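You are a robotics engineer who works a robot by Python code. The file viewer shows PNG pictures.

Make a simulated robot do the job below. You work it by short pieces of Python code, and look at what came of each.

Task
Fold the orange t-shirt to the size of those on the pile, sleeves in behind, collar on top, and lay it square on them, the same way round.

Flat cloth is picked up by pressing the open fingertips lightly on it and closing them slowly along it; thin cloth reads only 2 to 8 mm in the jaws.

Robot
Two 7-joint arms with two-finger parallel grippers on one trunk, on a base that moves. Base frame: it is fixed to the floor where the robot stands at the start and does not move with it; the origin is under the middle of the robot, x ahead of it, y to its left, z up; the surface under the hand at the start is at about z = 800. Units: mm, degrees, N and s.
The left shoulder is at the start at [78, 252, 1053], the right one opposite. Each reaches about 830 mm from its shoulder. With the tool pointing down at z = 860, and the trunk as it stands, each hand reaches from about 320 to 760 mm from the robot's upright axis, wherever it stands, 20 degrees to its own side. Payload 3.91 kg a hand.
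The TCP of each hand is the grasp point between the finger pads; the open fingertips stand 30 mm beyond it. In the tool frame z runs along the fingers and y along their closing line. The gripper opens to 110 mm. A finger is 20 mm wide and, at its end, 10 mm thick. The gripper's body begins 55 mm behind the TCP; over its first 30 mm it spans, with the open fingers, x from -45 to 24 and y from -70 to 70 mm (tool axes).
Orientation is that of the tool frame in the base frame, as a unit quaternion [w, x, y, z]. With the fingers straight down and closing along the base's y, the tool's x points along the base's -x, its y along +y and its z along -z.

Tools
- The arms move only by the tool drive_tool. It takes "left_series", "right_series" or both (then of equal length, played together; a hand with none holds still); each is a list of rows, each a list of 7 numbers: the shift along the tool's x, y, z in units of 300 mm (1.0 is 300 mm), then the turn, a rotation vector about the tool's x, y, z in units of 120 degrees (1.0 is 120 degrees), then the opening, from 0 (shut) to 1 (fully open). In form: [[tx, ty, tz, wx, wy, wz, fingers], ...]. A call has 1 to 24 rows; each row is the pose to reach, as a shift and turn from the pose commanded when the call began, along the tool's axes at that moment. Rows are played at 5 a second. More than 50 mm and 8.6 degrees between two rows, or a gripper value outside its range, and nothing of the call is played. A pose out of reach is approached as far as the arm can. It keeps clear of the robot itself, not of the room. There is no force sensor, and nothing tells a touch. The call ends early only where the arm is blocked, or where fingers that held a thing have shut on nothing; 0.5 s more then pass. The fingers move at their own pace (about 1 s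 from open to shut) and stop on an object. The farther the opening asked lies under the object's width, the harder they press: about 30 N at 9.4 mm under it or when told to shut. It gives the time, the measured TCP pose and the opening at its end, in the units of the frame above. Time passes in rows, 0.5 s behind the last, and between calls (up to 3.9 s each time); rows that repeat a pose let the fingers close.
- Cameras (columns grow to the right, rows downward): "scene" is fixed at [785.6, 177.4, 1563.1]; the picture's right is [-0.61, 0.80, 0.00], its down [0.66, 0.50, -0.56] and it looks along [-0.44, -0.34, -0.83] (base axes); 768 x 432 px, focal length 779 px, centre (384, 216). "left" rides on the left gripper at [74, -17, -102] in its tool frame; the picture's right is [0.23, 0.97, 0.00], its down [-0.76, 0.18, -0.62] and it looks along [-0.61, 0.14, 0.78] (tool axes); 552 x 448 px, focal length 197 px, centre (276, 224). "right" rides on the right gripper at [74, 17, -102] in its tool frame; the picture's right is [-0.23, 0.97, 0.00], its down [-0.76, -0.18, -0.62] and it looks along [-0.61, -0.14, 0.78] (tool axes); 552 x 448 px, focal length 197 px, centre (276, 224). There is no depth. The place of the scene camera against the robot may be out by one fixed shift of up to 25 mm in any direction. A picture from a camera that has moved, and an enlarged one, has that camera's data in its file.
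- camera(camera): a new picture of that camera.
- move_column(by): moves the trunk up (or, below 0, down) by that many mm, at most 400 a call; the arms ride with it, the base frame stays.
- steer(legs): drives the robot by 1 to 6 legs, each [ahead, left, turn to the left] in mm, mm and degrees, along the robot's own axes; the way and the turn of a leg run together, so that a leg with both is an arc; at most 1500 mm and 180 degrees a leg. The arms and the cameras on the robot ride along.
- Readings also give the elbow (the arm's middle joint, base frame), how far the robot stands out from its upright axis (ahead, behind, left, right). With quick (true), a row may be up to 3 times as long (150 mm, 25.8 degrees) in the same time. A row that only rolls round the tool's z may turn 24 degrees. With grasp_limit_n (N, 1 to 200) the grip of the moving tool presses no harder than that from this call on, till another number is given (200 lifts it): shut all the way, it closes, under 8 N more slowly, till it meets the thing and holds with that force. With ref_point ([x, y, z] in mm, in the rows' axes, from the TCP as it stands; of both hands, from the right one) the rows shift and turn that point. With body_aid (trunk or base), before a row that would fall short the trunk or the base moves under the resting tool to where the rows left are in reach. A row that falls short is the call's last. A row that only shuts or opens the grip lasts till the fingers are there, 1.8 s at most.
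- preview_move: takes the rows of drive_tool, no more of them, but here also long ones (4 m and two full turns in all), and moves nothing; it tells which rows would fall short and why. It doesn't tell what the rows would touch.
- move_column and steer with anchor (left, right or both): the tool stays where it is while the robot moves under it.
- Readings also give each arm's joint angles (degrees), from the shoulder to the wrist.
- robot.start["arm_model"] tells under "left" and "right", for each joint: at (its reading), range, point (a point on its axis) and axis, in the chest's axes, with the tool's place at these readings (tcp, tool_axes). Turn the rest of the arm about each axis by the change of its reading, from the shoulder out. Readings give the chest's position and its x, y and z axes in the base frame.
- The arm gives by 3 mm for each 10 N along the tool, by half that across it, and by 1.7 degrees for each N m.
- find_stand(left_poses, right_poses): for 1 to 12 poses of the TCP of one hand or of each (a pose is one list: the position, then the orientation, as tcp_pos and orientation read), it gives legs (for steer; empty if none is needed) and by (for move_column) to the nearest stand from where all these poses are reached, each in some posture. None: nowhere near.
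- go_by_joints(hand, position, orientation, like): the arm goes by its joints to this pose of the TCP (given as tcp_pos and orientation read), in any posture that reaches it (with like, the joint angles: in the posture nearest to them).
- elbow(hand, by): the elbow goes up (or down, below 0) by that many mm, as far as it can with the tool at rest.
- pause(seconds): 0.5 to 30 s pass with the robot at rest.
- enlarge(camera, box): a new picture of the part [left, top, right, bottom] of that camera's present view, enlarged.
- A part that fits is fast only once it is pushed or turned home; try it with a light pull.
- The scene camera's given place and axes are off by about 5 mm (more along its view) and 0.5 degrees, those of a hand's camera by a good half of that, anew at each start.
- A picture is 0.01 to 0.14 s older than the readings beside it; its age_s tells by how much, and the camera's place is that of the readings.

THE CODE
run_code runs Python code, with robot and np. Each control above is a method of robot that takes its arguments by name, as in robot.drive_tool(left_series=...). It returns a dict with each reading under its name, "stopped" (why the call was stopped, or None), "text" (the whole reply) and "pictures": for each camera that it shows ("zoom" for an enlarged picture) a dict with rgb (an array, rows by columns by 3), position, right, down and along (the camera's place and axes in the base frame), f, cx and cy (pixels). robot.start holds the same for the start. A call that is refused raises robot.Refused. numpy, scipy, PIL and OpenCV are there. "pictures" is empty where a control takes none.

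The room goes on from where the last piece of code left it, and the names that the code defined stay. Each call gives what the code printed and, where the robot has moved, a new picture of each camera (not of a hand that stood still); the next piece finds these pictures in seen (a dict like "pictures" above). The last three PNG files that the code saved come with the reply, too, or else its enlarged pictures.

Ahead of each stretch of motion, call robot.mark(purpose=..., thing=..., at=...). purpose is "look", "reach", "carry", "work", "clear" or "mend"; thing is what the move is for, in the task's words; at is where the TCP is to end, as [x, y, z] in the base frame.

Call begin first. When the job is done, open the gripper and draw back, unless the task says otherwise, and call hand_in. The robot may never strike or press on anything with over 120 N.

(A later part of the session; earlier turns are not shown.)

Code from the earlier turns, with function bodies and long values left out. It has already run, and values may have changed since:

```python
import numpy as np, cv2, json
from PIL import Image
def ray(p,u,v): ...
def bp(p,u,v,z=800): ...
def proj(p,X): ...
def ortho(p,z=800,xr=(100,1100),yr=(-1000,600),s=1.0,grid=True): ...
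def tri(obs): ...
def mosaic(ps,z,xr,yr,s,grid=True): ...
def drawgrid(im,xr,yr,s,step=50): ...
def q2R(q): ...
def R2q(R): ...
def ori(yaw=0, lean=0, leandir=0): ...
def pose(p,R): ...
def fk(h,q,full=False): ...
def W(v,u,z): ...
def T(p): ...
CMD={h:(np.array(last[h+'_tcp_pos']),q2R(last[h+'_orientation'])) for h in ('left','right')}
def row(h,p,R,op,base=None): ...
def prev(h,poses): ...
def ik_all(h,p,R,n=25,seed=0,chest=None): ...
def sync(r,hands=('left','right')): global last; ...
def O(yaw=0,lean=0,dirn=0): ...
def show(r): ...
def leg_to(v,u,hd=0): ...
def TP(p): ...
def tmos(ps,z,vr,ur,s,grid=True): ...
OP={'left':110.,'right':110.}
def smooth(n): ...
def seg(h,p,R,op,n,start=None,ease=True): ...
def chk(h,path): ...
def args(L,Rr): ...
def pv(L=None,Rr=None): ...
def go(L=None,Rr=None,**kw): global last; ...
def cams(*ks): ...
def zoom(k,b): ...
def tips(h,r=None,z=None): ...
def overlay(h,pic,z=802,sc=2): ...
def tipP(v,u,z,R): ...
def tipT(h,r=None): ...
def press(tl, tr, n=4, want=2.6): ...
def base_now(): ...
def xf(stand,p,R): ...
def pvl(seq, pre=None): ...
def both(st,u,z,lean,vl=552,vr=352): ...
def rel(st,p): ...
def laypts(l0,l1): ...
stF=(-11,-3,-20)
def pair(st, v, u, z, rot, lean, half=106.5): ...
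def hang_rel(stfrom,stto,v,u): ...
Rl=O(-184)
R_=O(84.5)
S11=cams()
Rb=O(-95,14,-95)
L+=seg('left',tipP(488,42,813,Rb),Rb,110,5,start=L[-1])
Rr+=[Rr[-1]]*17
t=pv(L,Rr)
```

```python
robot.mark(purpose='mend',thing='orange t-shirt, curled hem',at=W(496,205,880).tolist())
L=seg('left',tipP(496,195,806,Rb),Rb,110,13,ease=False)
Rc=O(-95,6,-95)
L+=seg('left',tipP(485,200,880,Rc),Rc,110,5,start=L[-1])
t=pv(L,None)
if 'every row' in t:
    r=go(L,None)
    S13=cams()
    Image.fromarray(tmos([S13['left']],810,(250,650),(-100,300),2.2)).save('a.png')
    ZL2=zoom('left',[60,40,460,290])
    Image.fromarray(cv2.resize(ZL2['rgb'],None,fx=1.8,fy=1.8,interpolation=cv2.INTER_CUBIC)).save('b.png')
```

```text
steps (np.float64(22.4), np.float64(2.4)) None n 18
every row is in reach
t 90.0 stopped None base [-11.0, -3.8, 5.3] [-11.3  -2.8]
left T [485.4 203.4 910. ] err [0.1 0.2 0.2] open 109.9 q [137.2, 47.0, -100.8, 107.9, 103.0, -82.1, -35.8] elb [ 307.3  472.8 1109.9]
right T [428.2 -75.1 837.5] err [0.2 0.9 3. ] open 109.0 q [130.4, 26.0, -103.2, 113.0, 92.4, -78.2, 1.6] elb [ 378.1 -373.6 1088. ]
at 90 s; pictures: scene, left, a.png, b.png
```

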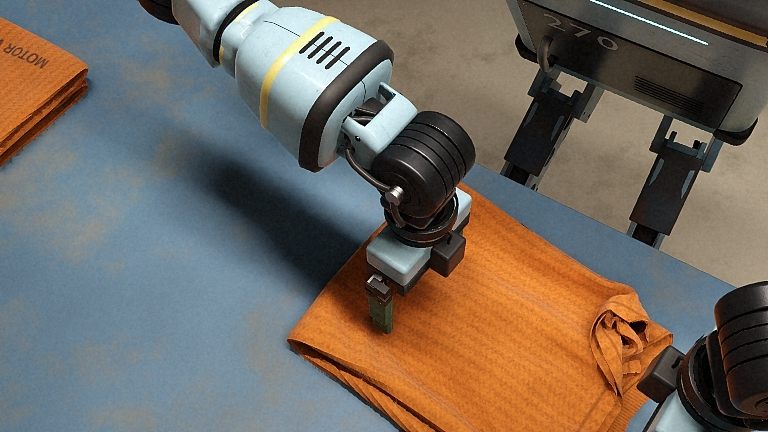

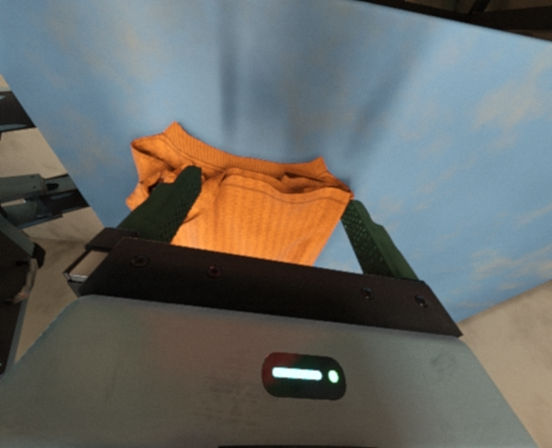

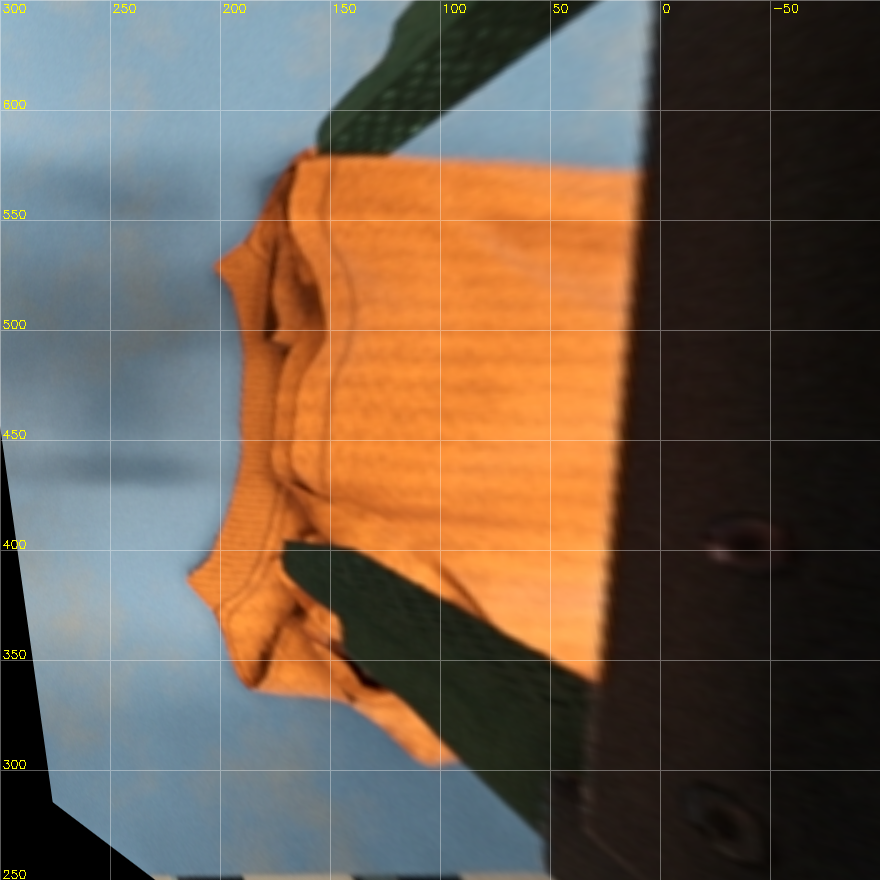

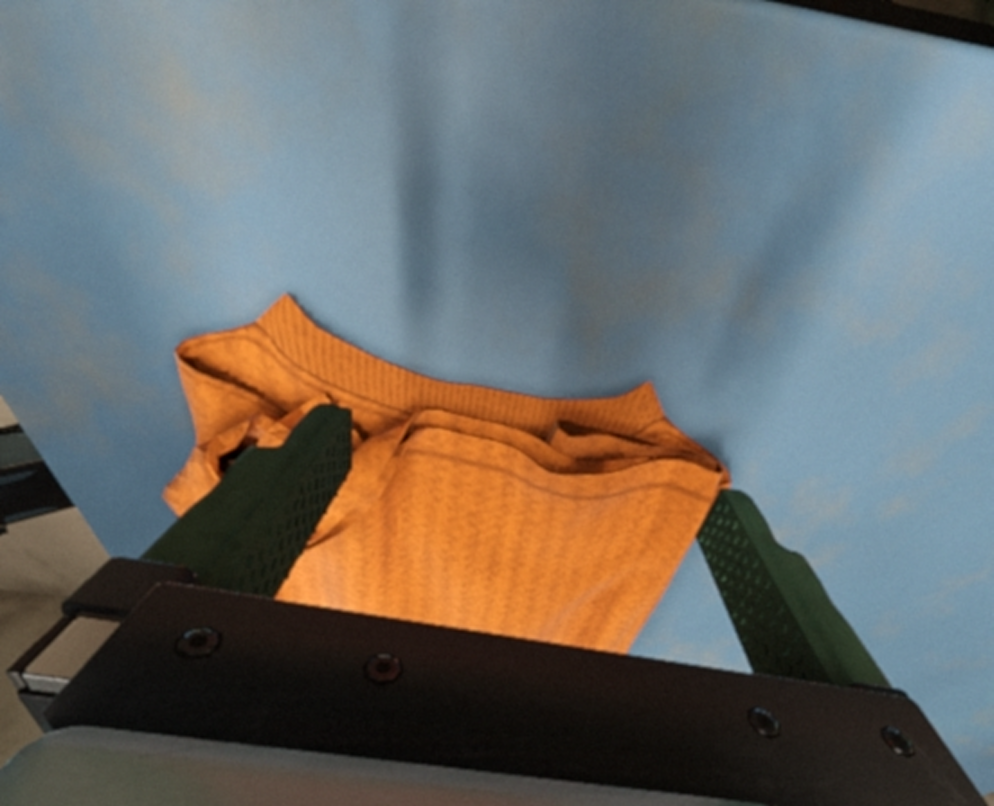

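```python
z=zoom('scene',[540,260,720,420])
Image.fromarray(cv2.resize(z['rgb'],None,fx=1.6,fy=1.6,interpolation=cv2.INTER_CUBIC)).save('a.png')
Image.fromarray(tmos([S13['scene'],z],825,(260,480),(-20,240),4)).save('b.png')
```

```text
at 90 s; pictures: a.png, b.png
```

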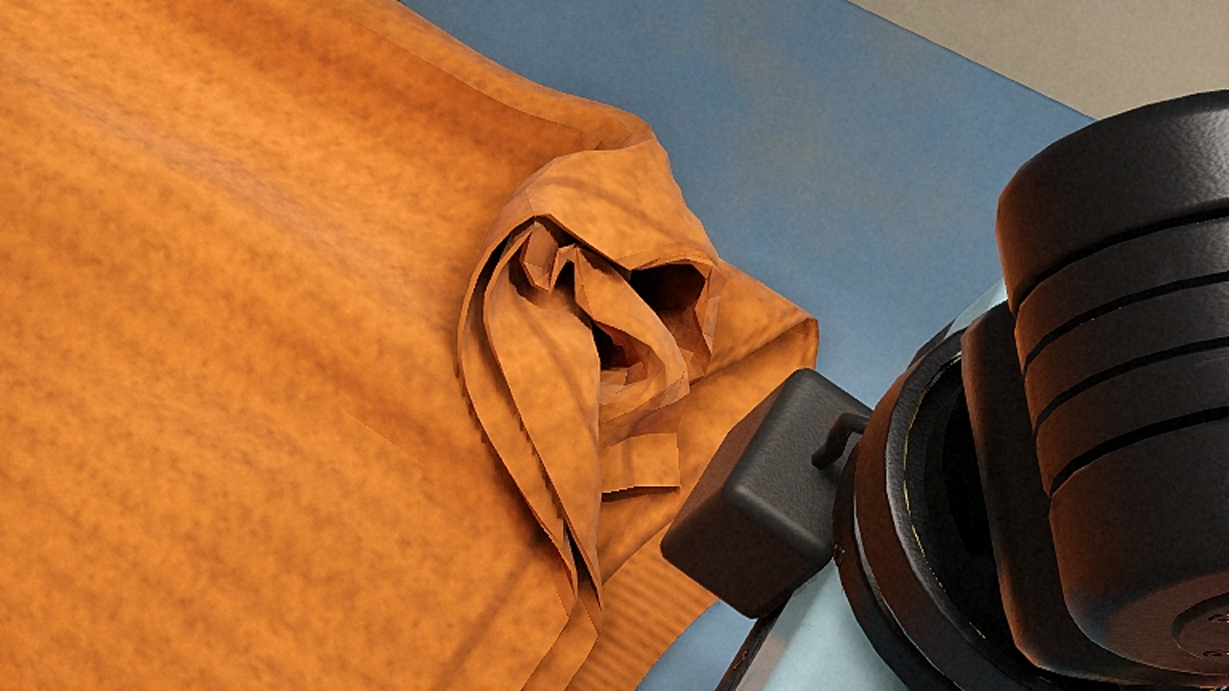

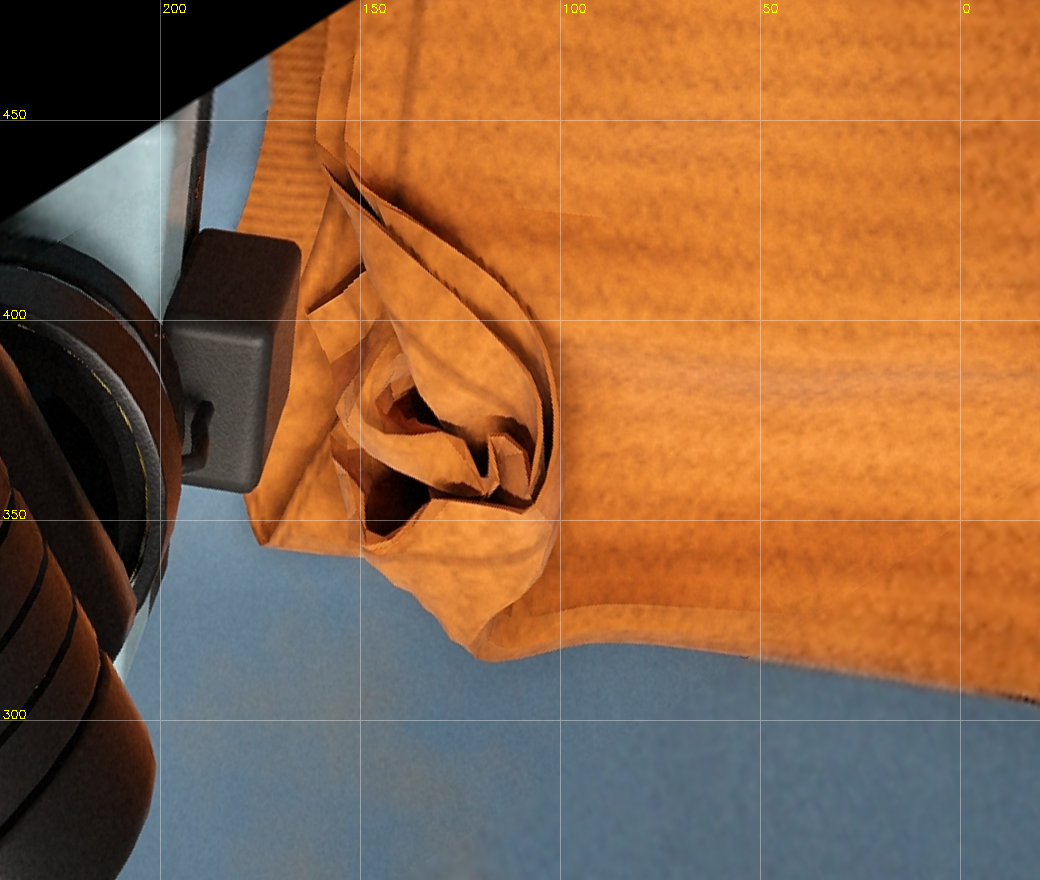

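```python
robot.mark(purpose='mend',thing='orange t-shirt, curled near hem corner',at=W(366,208,836).tolist())
L=seg('left',tipP(356,70,866,Rb),Rb,30,7)
L+=seg('left',tipP(356,70,811,Rb),Rb,30,4,start=L[-1])
L+=seg('left',tipP(366,200,806,Rb),Rb,30,10,start=L[-1],ease=False)
L+=seg('left',tipP(385,203,875,Rc),Rc,30,3,start=L[-1],ease=False)
t=pv(L,None)
if 'every row' in t:
    r=go(L,None)
    S14=cams()
    Image.fromarray(tmos([S14['left']],810,(250,650),(-100,300),2.2)).save('a.png')
    ZL2=zoom('left',[140,40,500,290])
    Image.fromarray(cv2.resize(ZL2['rgb'],None,fx=1.8,fy=1.8,interpolation=cv2.INTER_CUBIC)).save('b.png')
```

```text
steps (np.float64(38.4), np.float64(2.7)) None n 24
every row is in reach
t 95.4 stopped None base [-11.0, -3.8, 5.3] [-11.3  -2.8]
left T [385.  206.3 905.2] err [-0.2  0.2  0.4] open 30.2 q [142.7, 56.1, -103.3, 130.3, 102.5, -79.7, -22.8] elb [ 265.4  509.9 1113.1]
right T [428.2 -75.  837.6] err [0.2 1.  3.1] open 109.0 q [131.8, 26.0, -103.5, 113.2, 93.4, -78.0, 1.7] elb [ 378.  -373.5 1089. ]
at 95 s; pictures: scene, left, a.png, b.png
```

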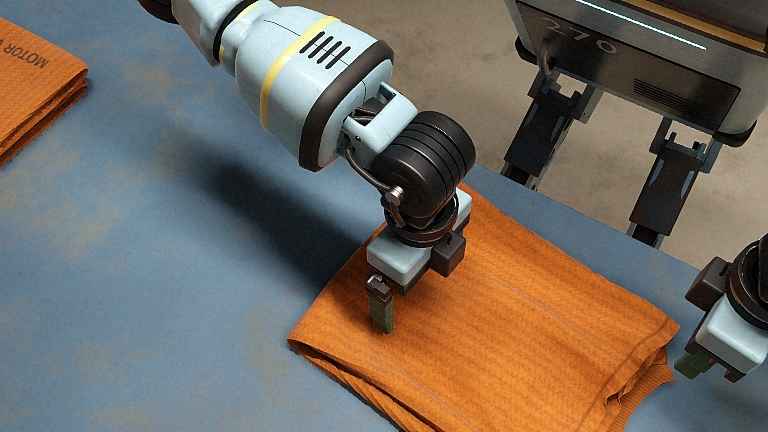

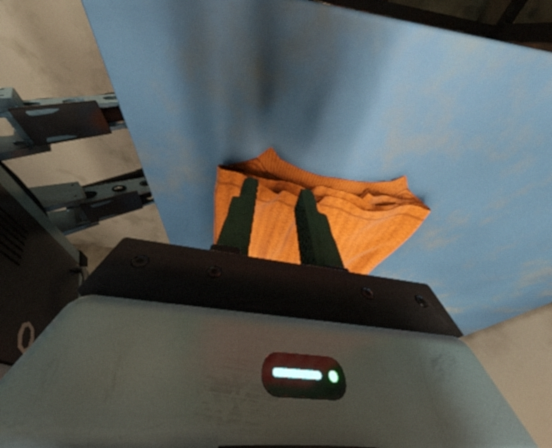

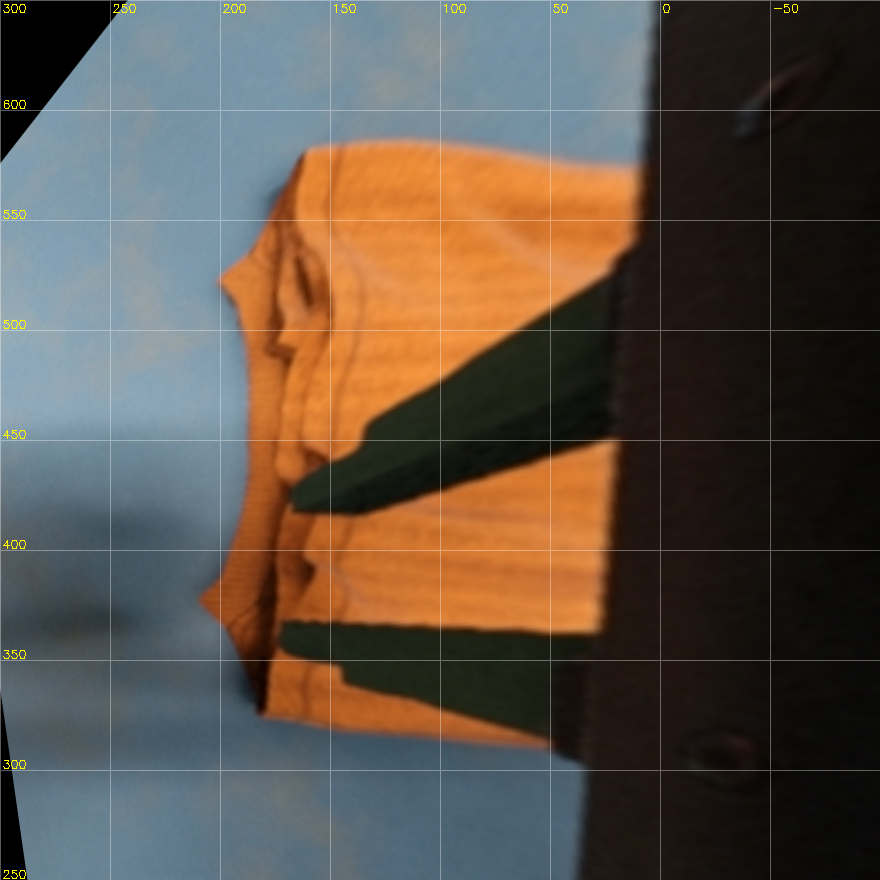

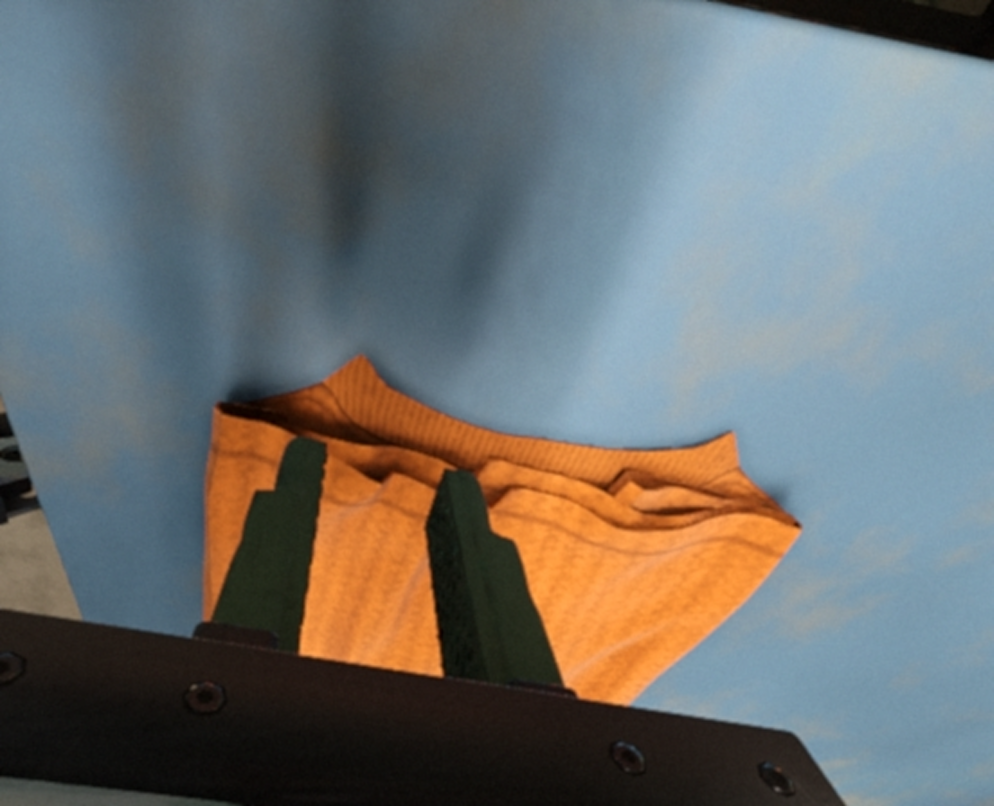

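```python
hl=xf(stF,W(527,-146,925),O(-185));hr=xf(stF,W(318,-130,925),O(-5))
Rr=seg('right',W(428,-76,885),O(84.5),100,3,ease=False)
Rr+=seg('right',*hr,46,13,start=Rr[-1])
L=seg('left',*hl,46,16)
t=pv(L,Rr)
if 'every row' in t:
    robot.mark(purpose='reach',thing='folded orange t-shirt, corners of the fold',at=W(527,-146,925).tolist())
    r=go(L,Rr)
    S15=cams()
    lg=leg_to(*stF);print(lg)
    r=robot.steer(legs=[lg]);sync(r);show(r)
    S16=cams()
    Image.fromarray(tmos([S16['left']],812,(230,650),(-250,260),2)).save('a.png')
    Image.fromarray(tmos([S16['right']],812,(230,650),(-250,260),2)).save('b.png')
    Image.fromarray(tmos([S15['scene']],812,(230,650),(-250,260),2)).save('c.png')
```

```text
steps (np.float64(20.8), np.float64(6.5)) (np.float64(16.8), np.float64(8.0)) n 16
every row is in reach
t 99.1 stopped None base [-11.0, -3.8, 5.3] [-11.3  -2.8]
left T [543.7  49.4 924.8] err [ 0.8 -0.3 -0.2] open 45.2 q [136.4, 16.2, -97.7, 82.4, 103.1, -88.0, -99.8] elb [ 386.8  314.5 1119.1]
right T [341.1  -6.9 924.5] err [-0.2  0.9 -0.5] open 46.0 q [145.7, 14.4, -98.0, 119.5, 108.4, -77.9, 86.2] elb [ 374.5 -307.7 1171. ]
[0.3163451017187222, -0.12176032673880226, -20.3]
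t 100.7 stopped None base [-10.5, -5.5, -15.1] [-10.9  -4.6]
left T [ 528.1 -144.1  924.6] err [0. 0. 0.] open 45.2 q [136.4, 16.3, -97.7, 82.4, 103.0, -88.0, -99.7] elb [ 471.6  158.5 1119.1]
right T [ 318.5 -128.   924.1] err [0. 0. 0.] open 46.0 q [145.7, 14.5, -98.0, 119.5, 108.3, -77.9, 86.1] elb [ 246.3 -422.1 1170. ]
at 101 s; pictures: scene, right, left, a.png, b.png, c.png
```

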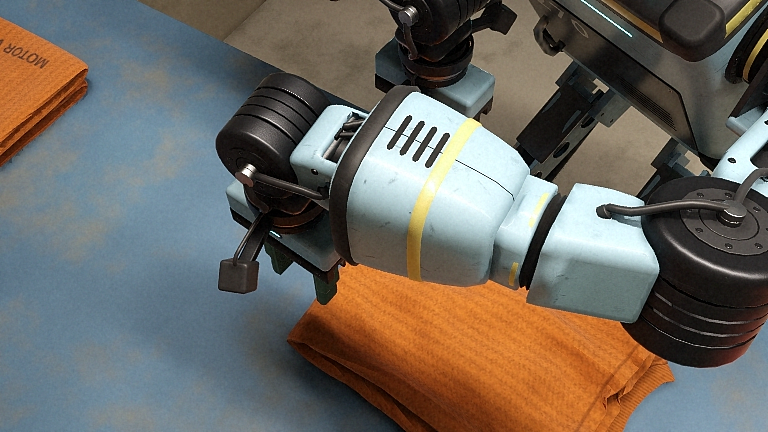

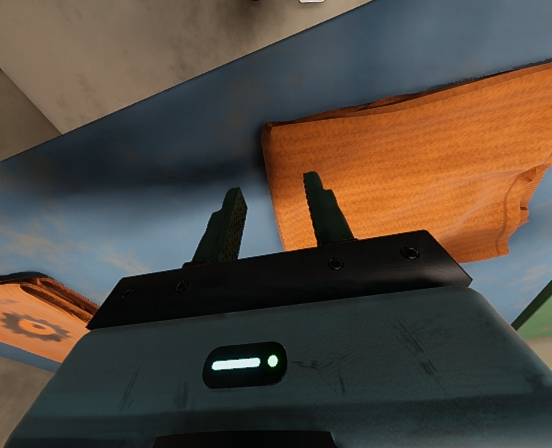

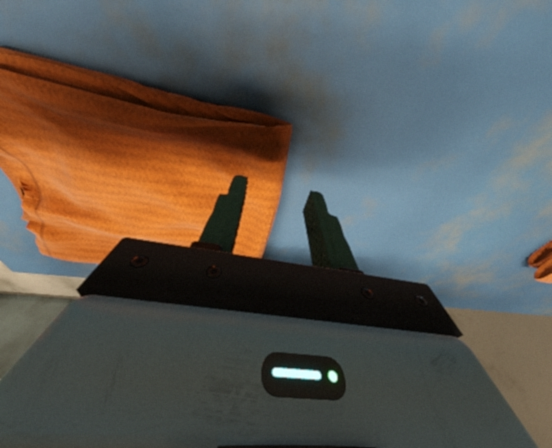

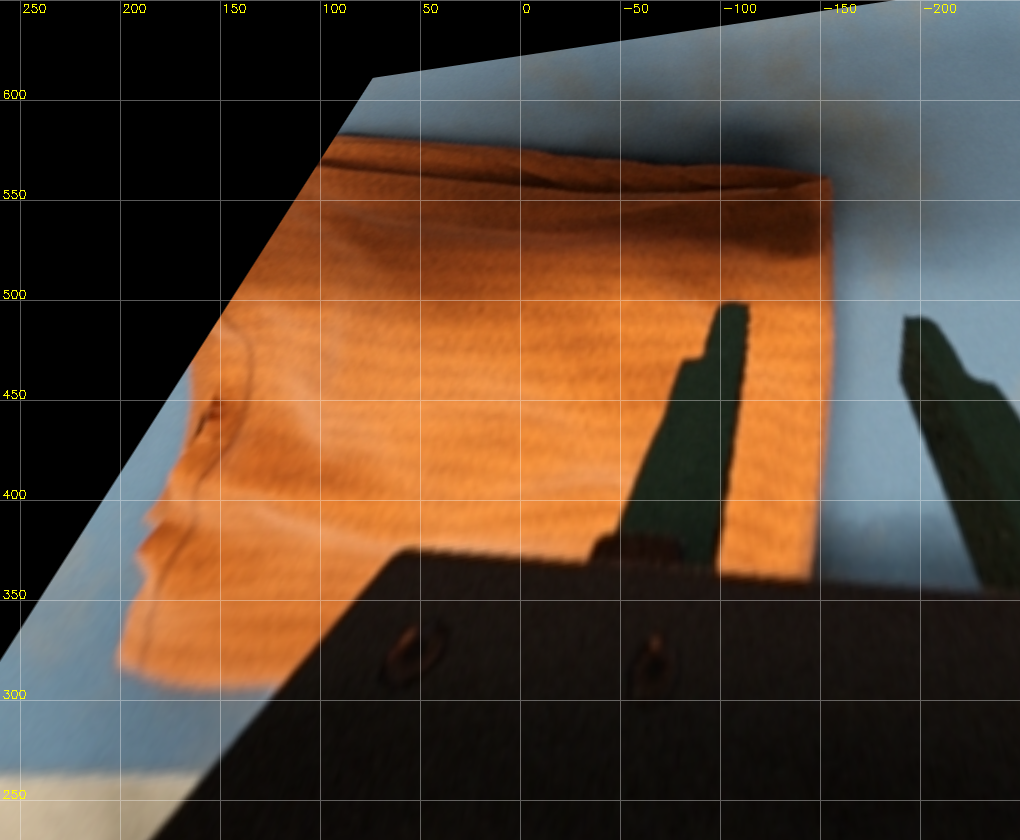

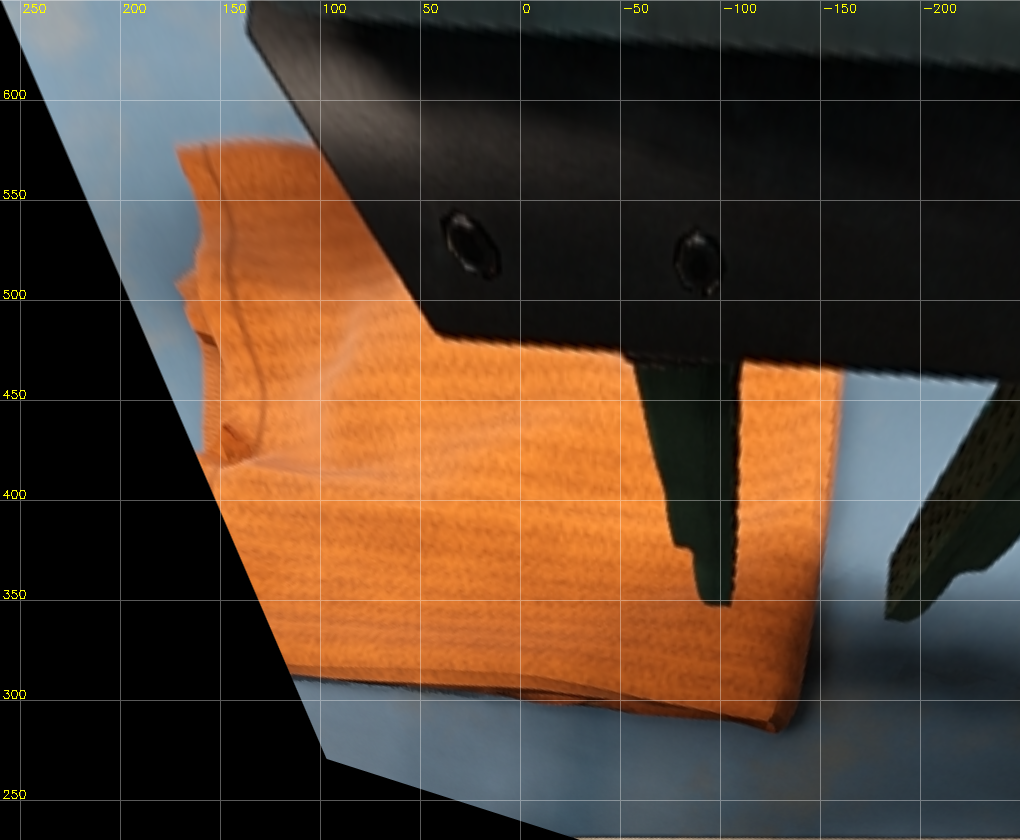

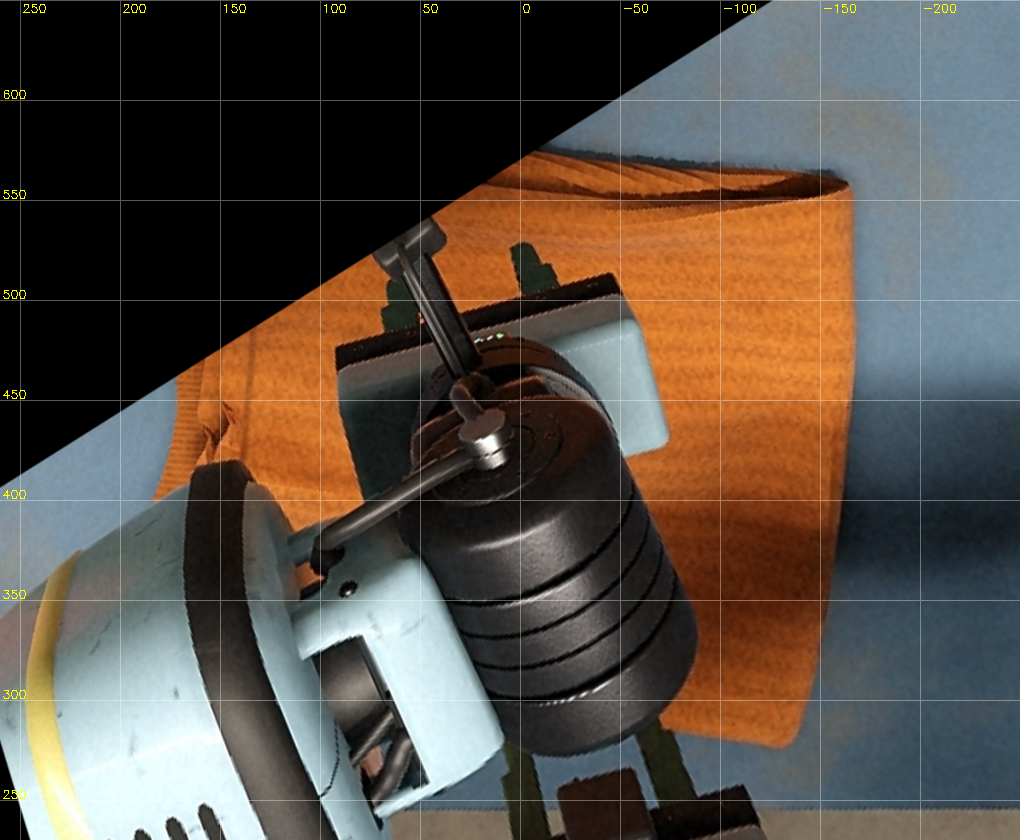

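```python
chk0=robot.camera(camera='right')
print({k:chk0[k] for k in chk0 if k in ('time_s','left_tcp_pos','right_tcp_pos','left_opening','right_opening')})
print('cmd',T(CMD['left'][0]),T(CMD['right'][0]),OP)
GL=np.array([528.,-138.]);GR=np.array([319.,-121.5])
L=seg('left',W(*GL,831.5),O(-185),46,8);Rr=seg('right',W(*GR,834.5),O(-5),46,8)
t=pv(L,Rr)
if 'every row' in t:
    robot.mark(purpose='reach',thing='folded orange t-shirt, corners of the fold',at=W(*GL,831.5).tolist())
    r=go(L,Rr)
    ZL2=zoom('left',[180,80,380,242]);ZR2=zoom('right',[170,80,370,242])
```

```text
{}
cmd [ 528.1 -144.1  924.6] [ 318.5 -128.   924.1] {'left': np.float64(46.0), 'right': np.float64(46.0)}
steps (np.float64(17.1), np.float64(0.1)) (np.float64(16.5), np.float64(0.1)) n 8
every row is in reach
t 102.5 stopped None base [-10.5, -5.5, -15.2] [-10.9  -4.6]
left T [ 527.3 -138.9  834.3] err [-0.7 -0.9  2.8] open 45.1 q [128.7, 17.1, -102.3, 84.7, 96.1, -80.2, -98.3] elb [ 478.9  161.  1074. ]
right T [ 318.5 -121.3  836.7] err [-0.5  0.2  2.2] open 45.8 q [137.8, 10.8, -107.0, 119.9, 96.1, -70.8, 91.0] elb [ 269.4 -408.8 1125.1]
at 103 s; pictures: scene, right, left, 204_zoom.png, 205_zoom.png
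```

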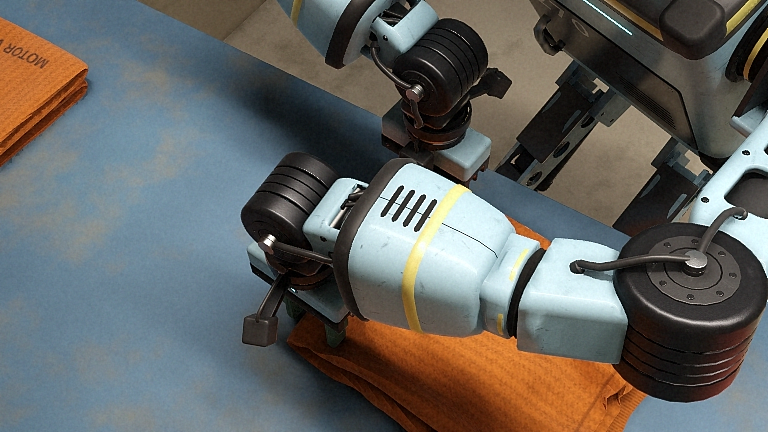

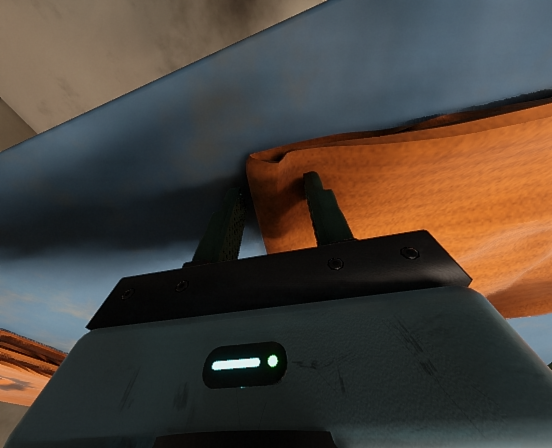

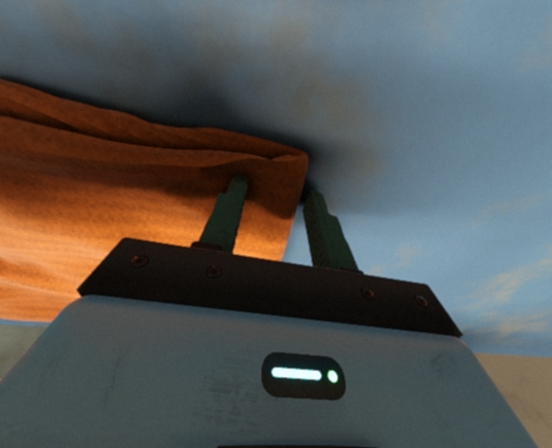

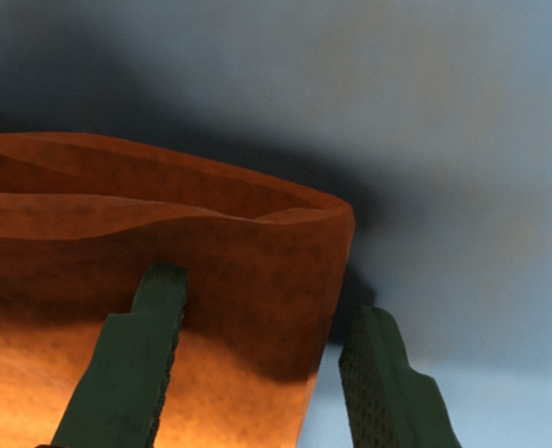

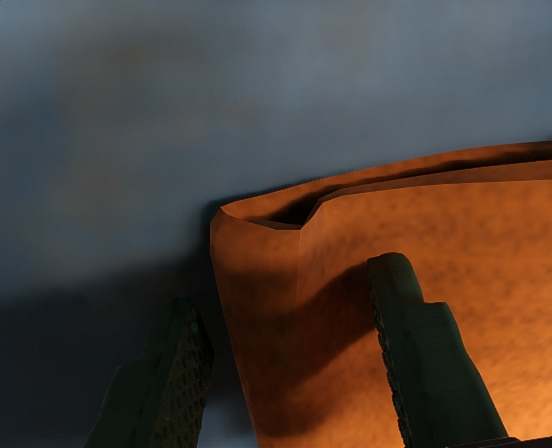

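```python
ops=[41,36,31,26,21,16,0,0,0]
robot.mark(purpose='work',thing='folded orange t-shirt, pinch the fold',at=W(*GL,831.5).tolist())
L=[(W(*GL,831.5),O(-185),o) for o in ops]
Rr=[(W(*GR,834.2),O(-5),o) for o in ops]
r=go(L,Rr)
ZL2=zoom('left',[190,110,370,256]);ZR2=zoom('right',[180,110,360,256])
Image.fromarray(cv2.resize(ZL2['rgb'],None,fx=1.6,fy=1.6,interpolation=cv2.INTER_CUBIC)).save('a.png')
Image.fromarray(cv2.resize(ZR2['rgb'],None,fx=1.6,fy=1.6,interpolation=cv2.INTER_CUBIC)).save('b.png')
```

```text
t 105.9 stopped None base [-10.5, -5.5, -15.2] [-10.9  -4.6]
left T [ 526.5 -139.7  834. ] err [-1.5 -1.7  2.5] open 3.7 q [128.4, 17.3, -101.9, 84.9, 96.1, -79.9, -98.6] elb [ 478.8  162.  1072.9]
right T [ 318.9 -121.6  836.9] err [-0.1 -0.1  2.7] open 8.6 q [137.7, 11.2, -106.8, 120.0, 96.0, -70.7, 90.7] elb [ 268.1 -411.  1123.9]
at 106 s; pictures: scene, right, left, a.png, b.png
```

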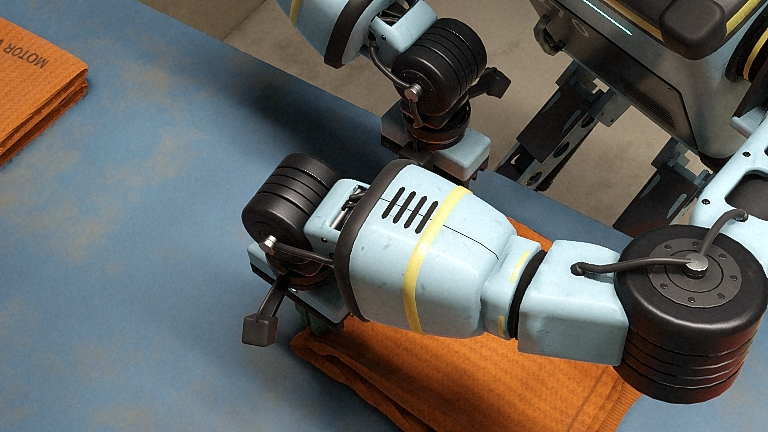

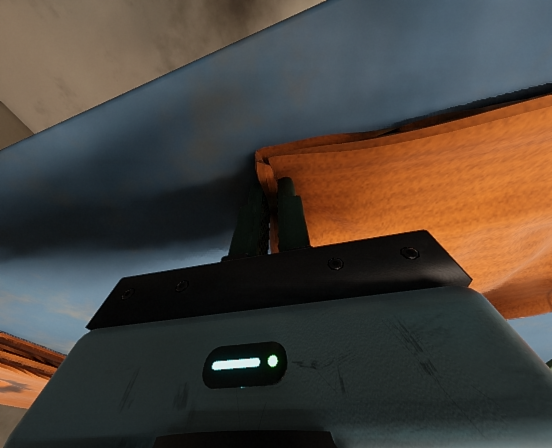

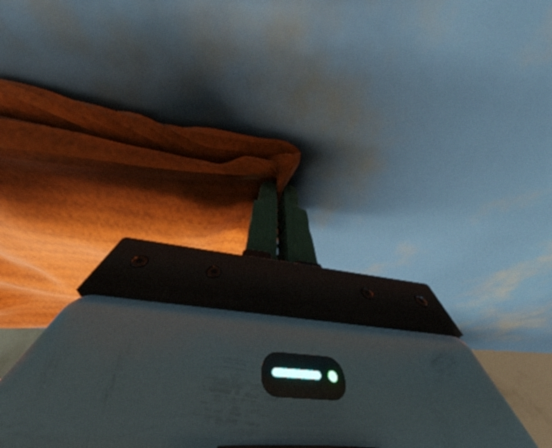

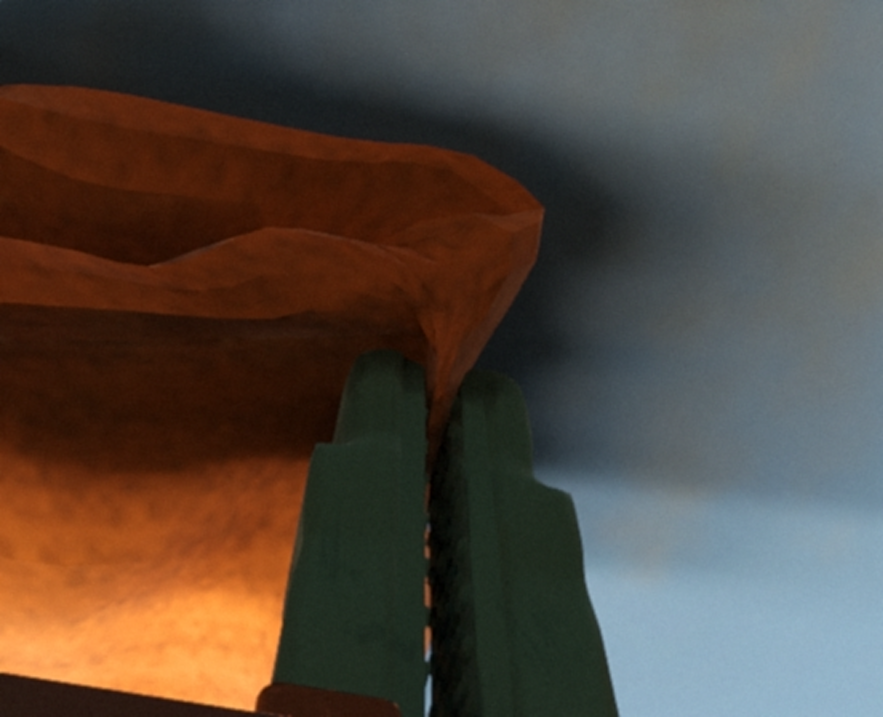

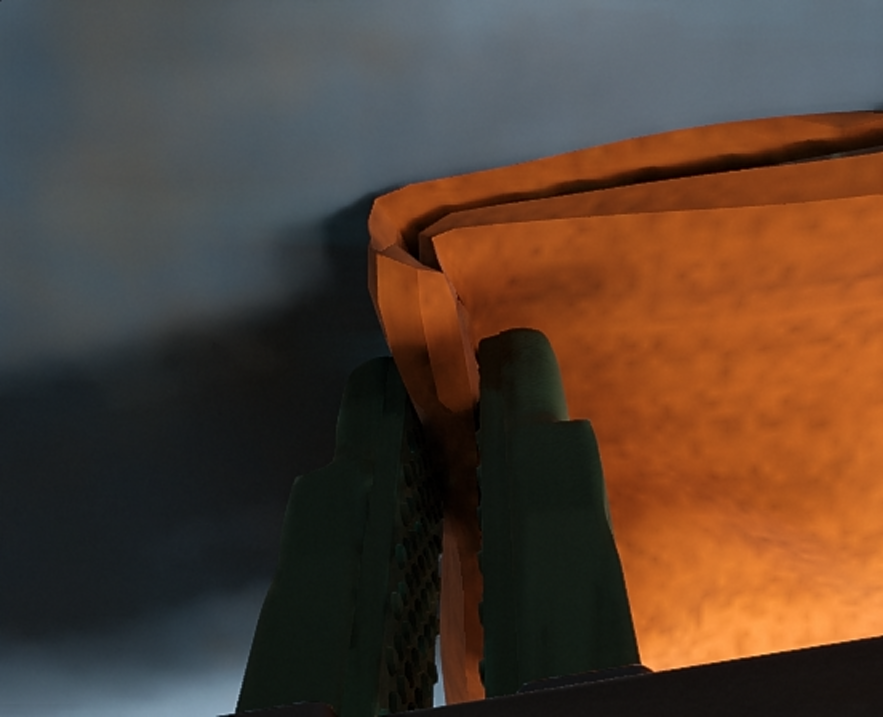

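```python
robot.mark(purpose='mend',thing='folded orange t-shirt, far corner of the fold',at=W(528,-140,836).tolist())
L=[(W(528,-138,832.8),O(-185),o) for o in [13,20,27,34,41,46]]
L+=[(W(528,-139,838),O(-185),48),(W(528,-140,846),O(-185),50)]
r=go(L,None)
ZL2=zoom('left',[170,90,370,252])
Image.fromarray(overlay('left',ZL2,800)).save('a.png')
Image.fromarray(tmos([ZL2],808,(480,600),(-210,-70),6)).save('b.png')
z=zoom('scene',[260,290,420,400]);Image.fromarray(z['rgb']).save('c.png')
```

```text
t 108.5 stopped None base [-10.5, -5.5, -15.2] [-10.9  -4.6]
left T [ 527.1 -140.5  846.3] err [-0.9 -0.5  0.3] open 50.4 q [129.2, 17.2, -100.9, 84.6, 96.8, -81.5, -98.7] elb [ 477.9  162.1 1078. ]
right T [ 318.9 -121.6  836.8] err [-0.1 -0.1  2.6] open 8.6 q [137.7, 11.2, -106.8, 120.0, 96.0, -70.7, 90.7] elb [ 268.1 -411.  1123.9]
at 110 s; pictures: scene, left, a.png, b.png, c.png
```

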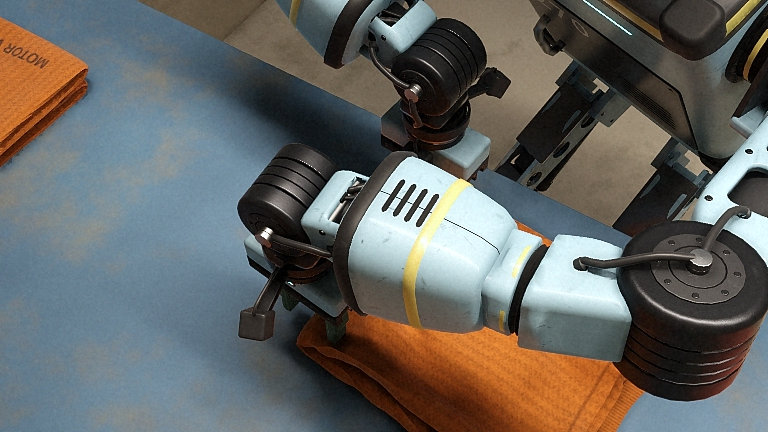

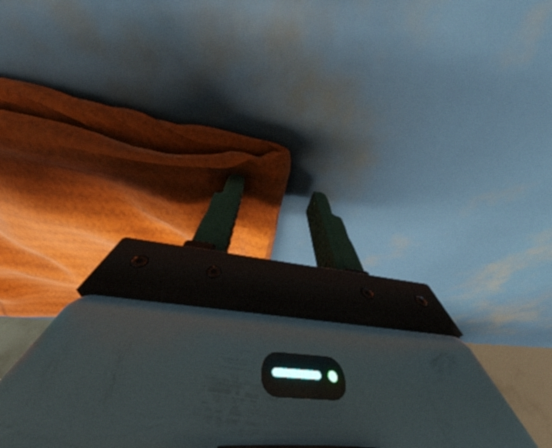

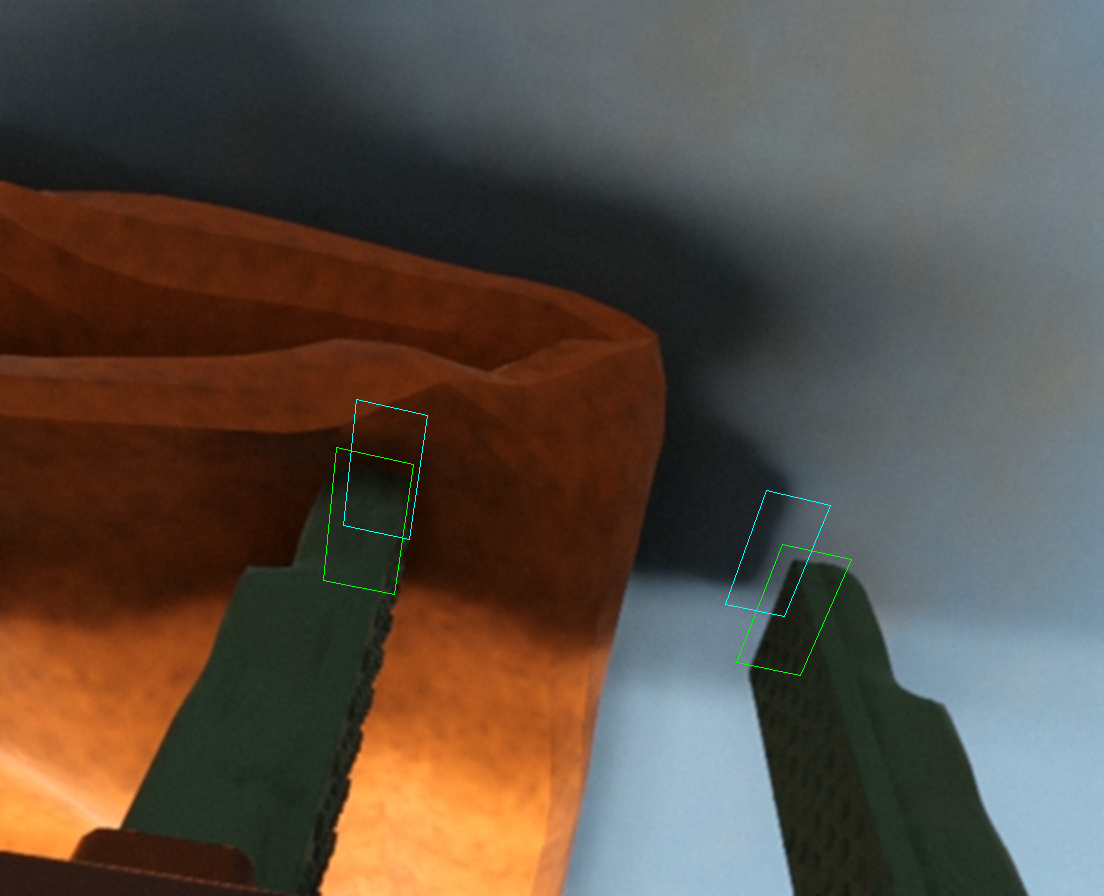

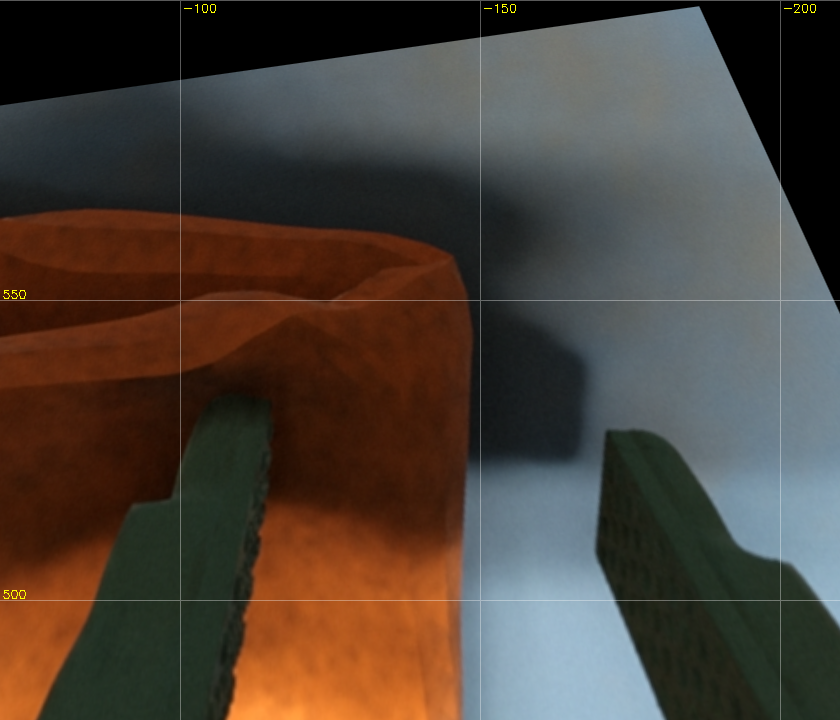

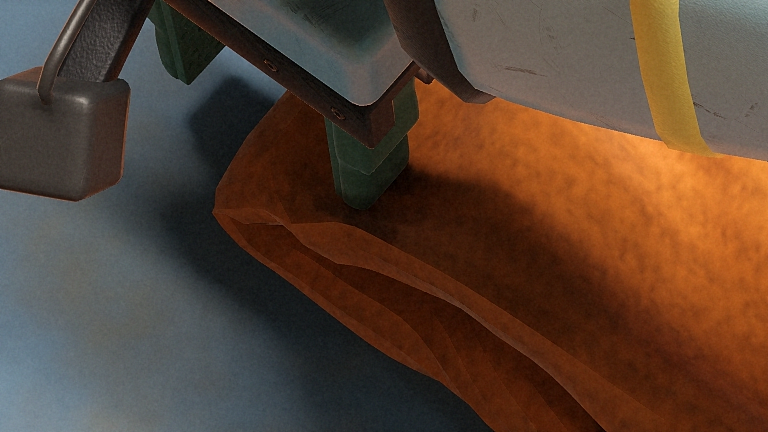

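```python
def scoop(w,press=2.5,v=524,u=-129.5):
    lam=min(17,np.degrees(np.arcsin(6.5/(w+6))));R=O(-185,lam,85)
    return tipP(v,u,804-press-(w/2)*np.sin(np.radians(lam)),R),R
robot.mark(purpose='mend',thing='folded orange t-shirt, far corner of the fold',at=scoop(9)[0].tolist())
L=seg('left',*scoop(46),46,4)
L+=[(*scoop(max(w,9)),w) for w in [46,41,36,31,26,21,16,0,0,0]]
t=pv(L,None)
if 'every row' in t:
    r=go(L,None)
    ZL2=zoom('left',[190,110,370,256]);z=zoom('scene',[260,290,420,400])
    Image.fromarray(cv2.resize(ZL2['rgb'],None,fx=1.6,fy=1.6,interpolation=cv2.INTER_CUBIC)).save('a.png');Image.fromarray(z['rgb']).save('c.png')
```

```text
steps (np.float64(6.7), np.float64(3.1)) None n 14
every row is in reach
t 113.9 stopped None base [-10.5, -5.5, -15.2] [-10.9  -4.6]
left T [ 522.  -139.3  832.8] err [-1.2 -1.1  3.9] open 6.7 q [130.2, 6.3, -106.9, 74.0, 98.7, -93.7, -99.6] elb [ 464.6  101.  1079.1]
right T [ 318.7 -121.5  836.9] err [-0.3 -0.   2.7] open 8.6 q [137.8, 11.2, -106.6, 120.1, 96.1, -70.8, 90.7] elb [ 268.  -412.2 1122.9]
at 114 s; pictures: scene, left, a.png, c.png
```

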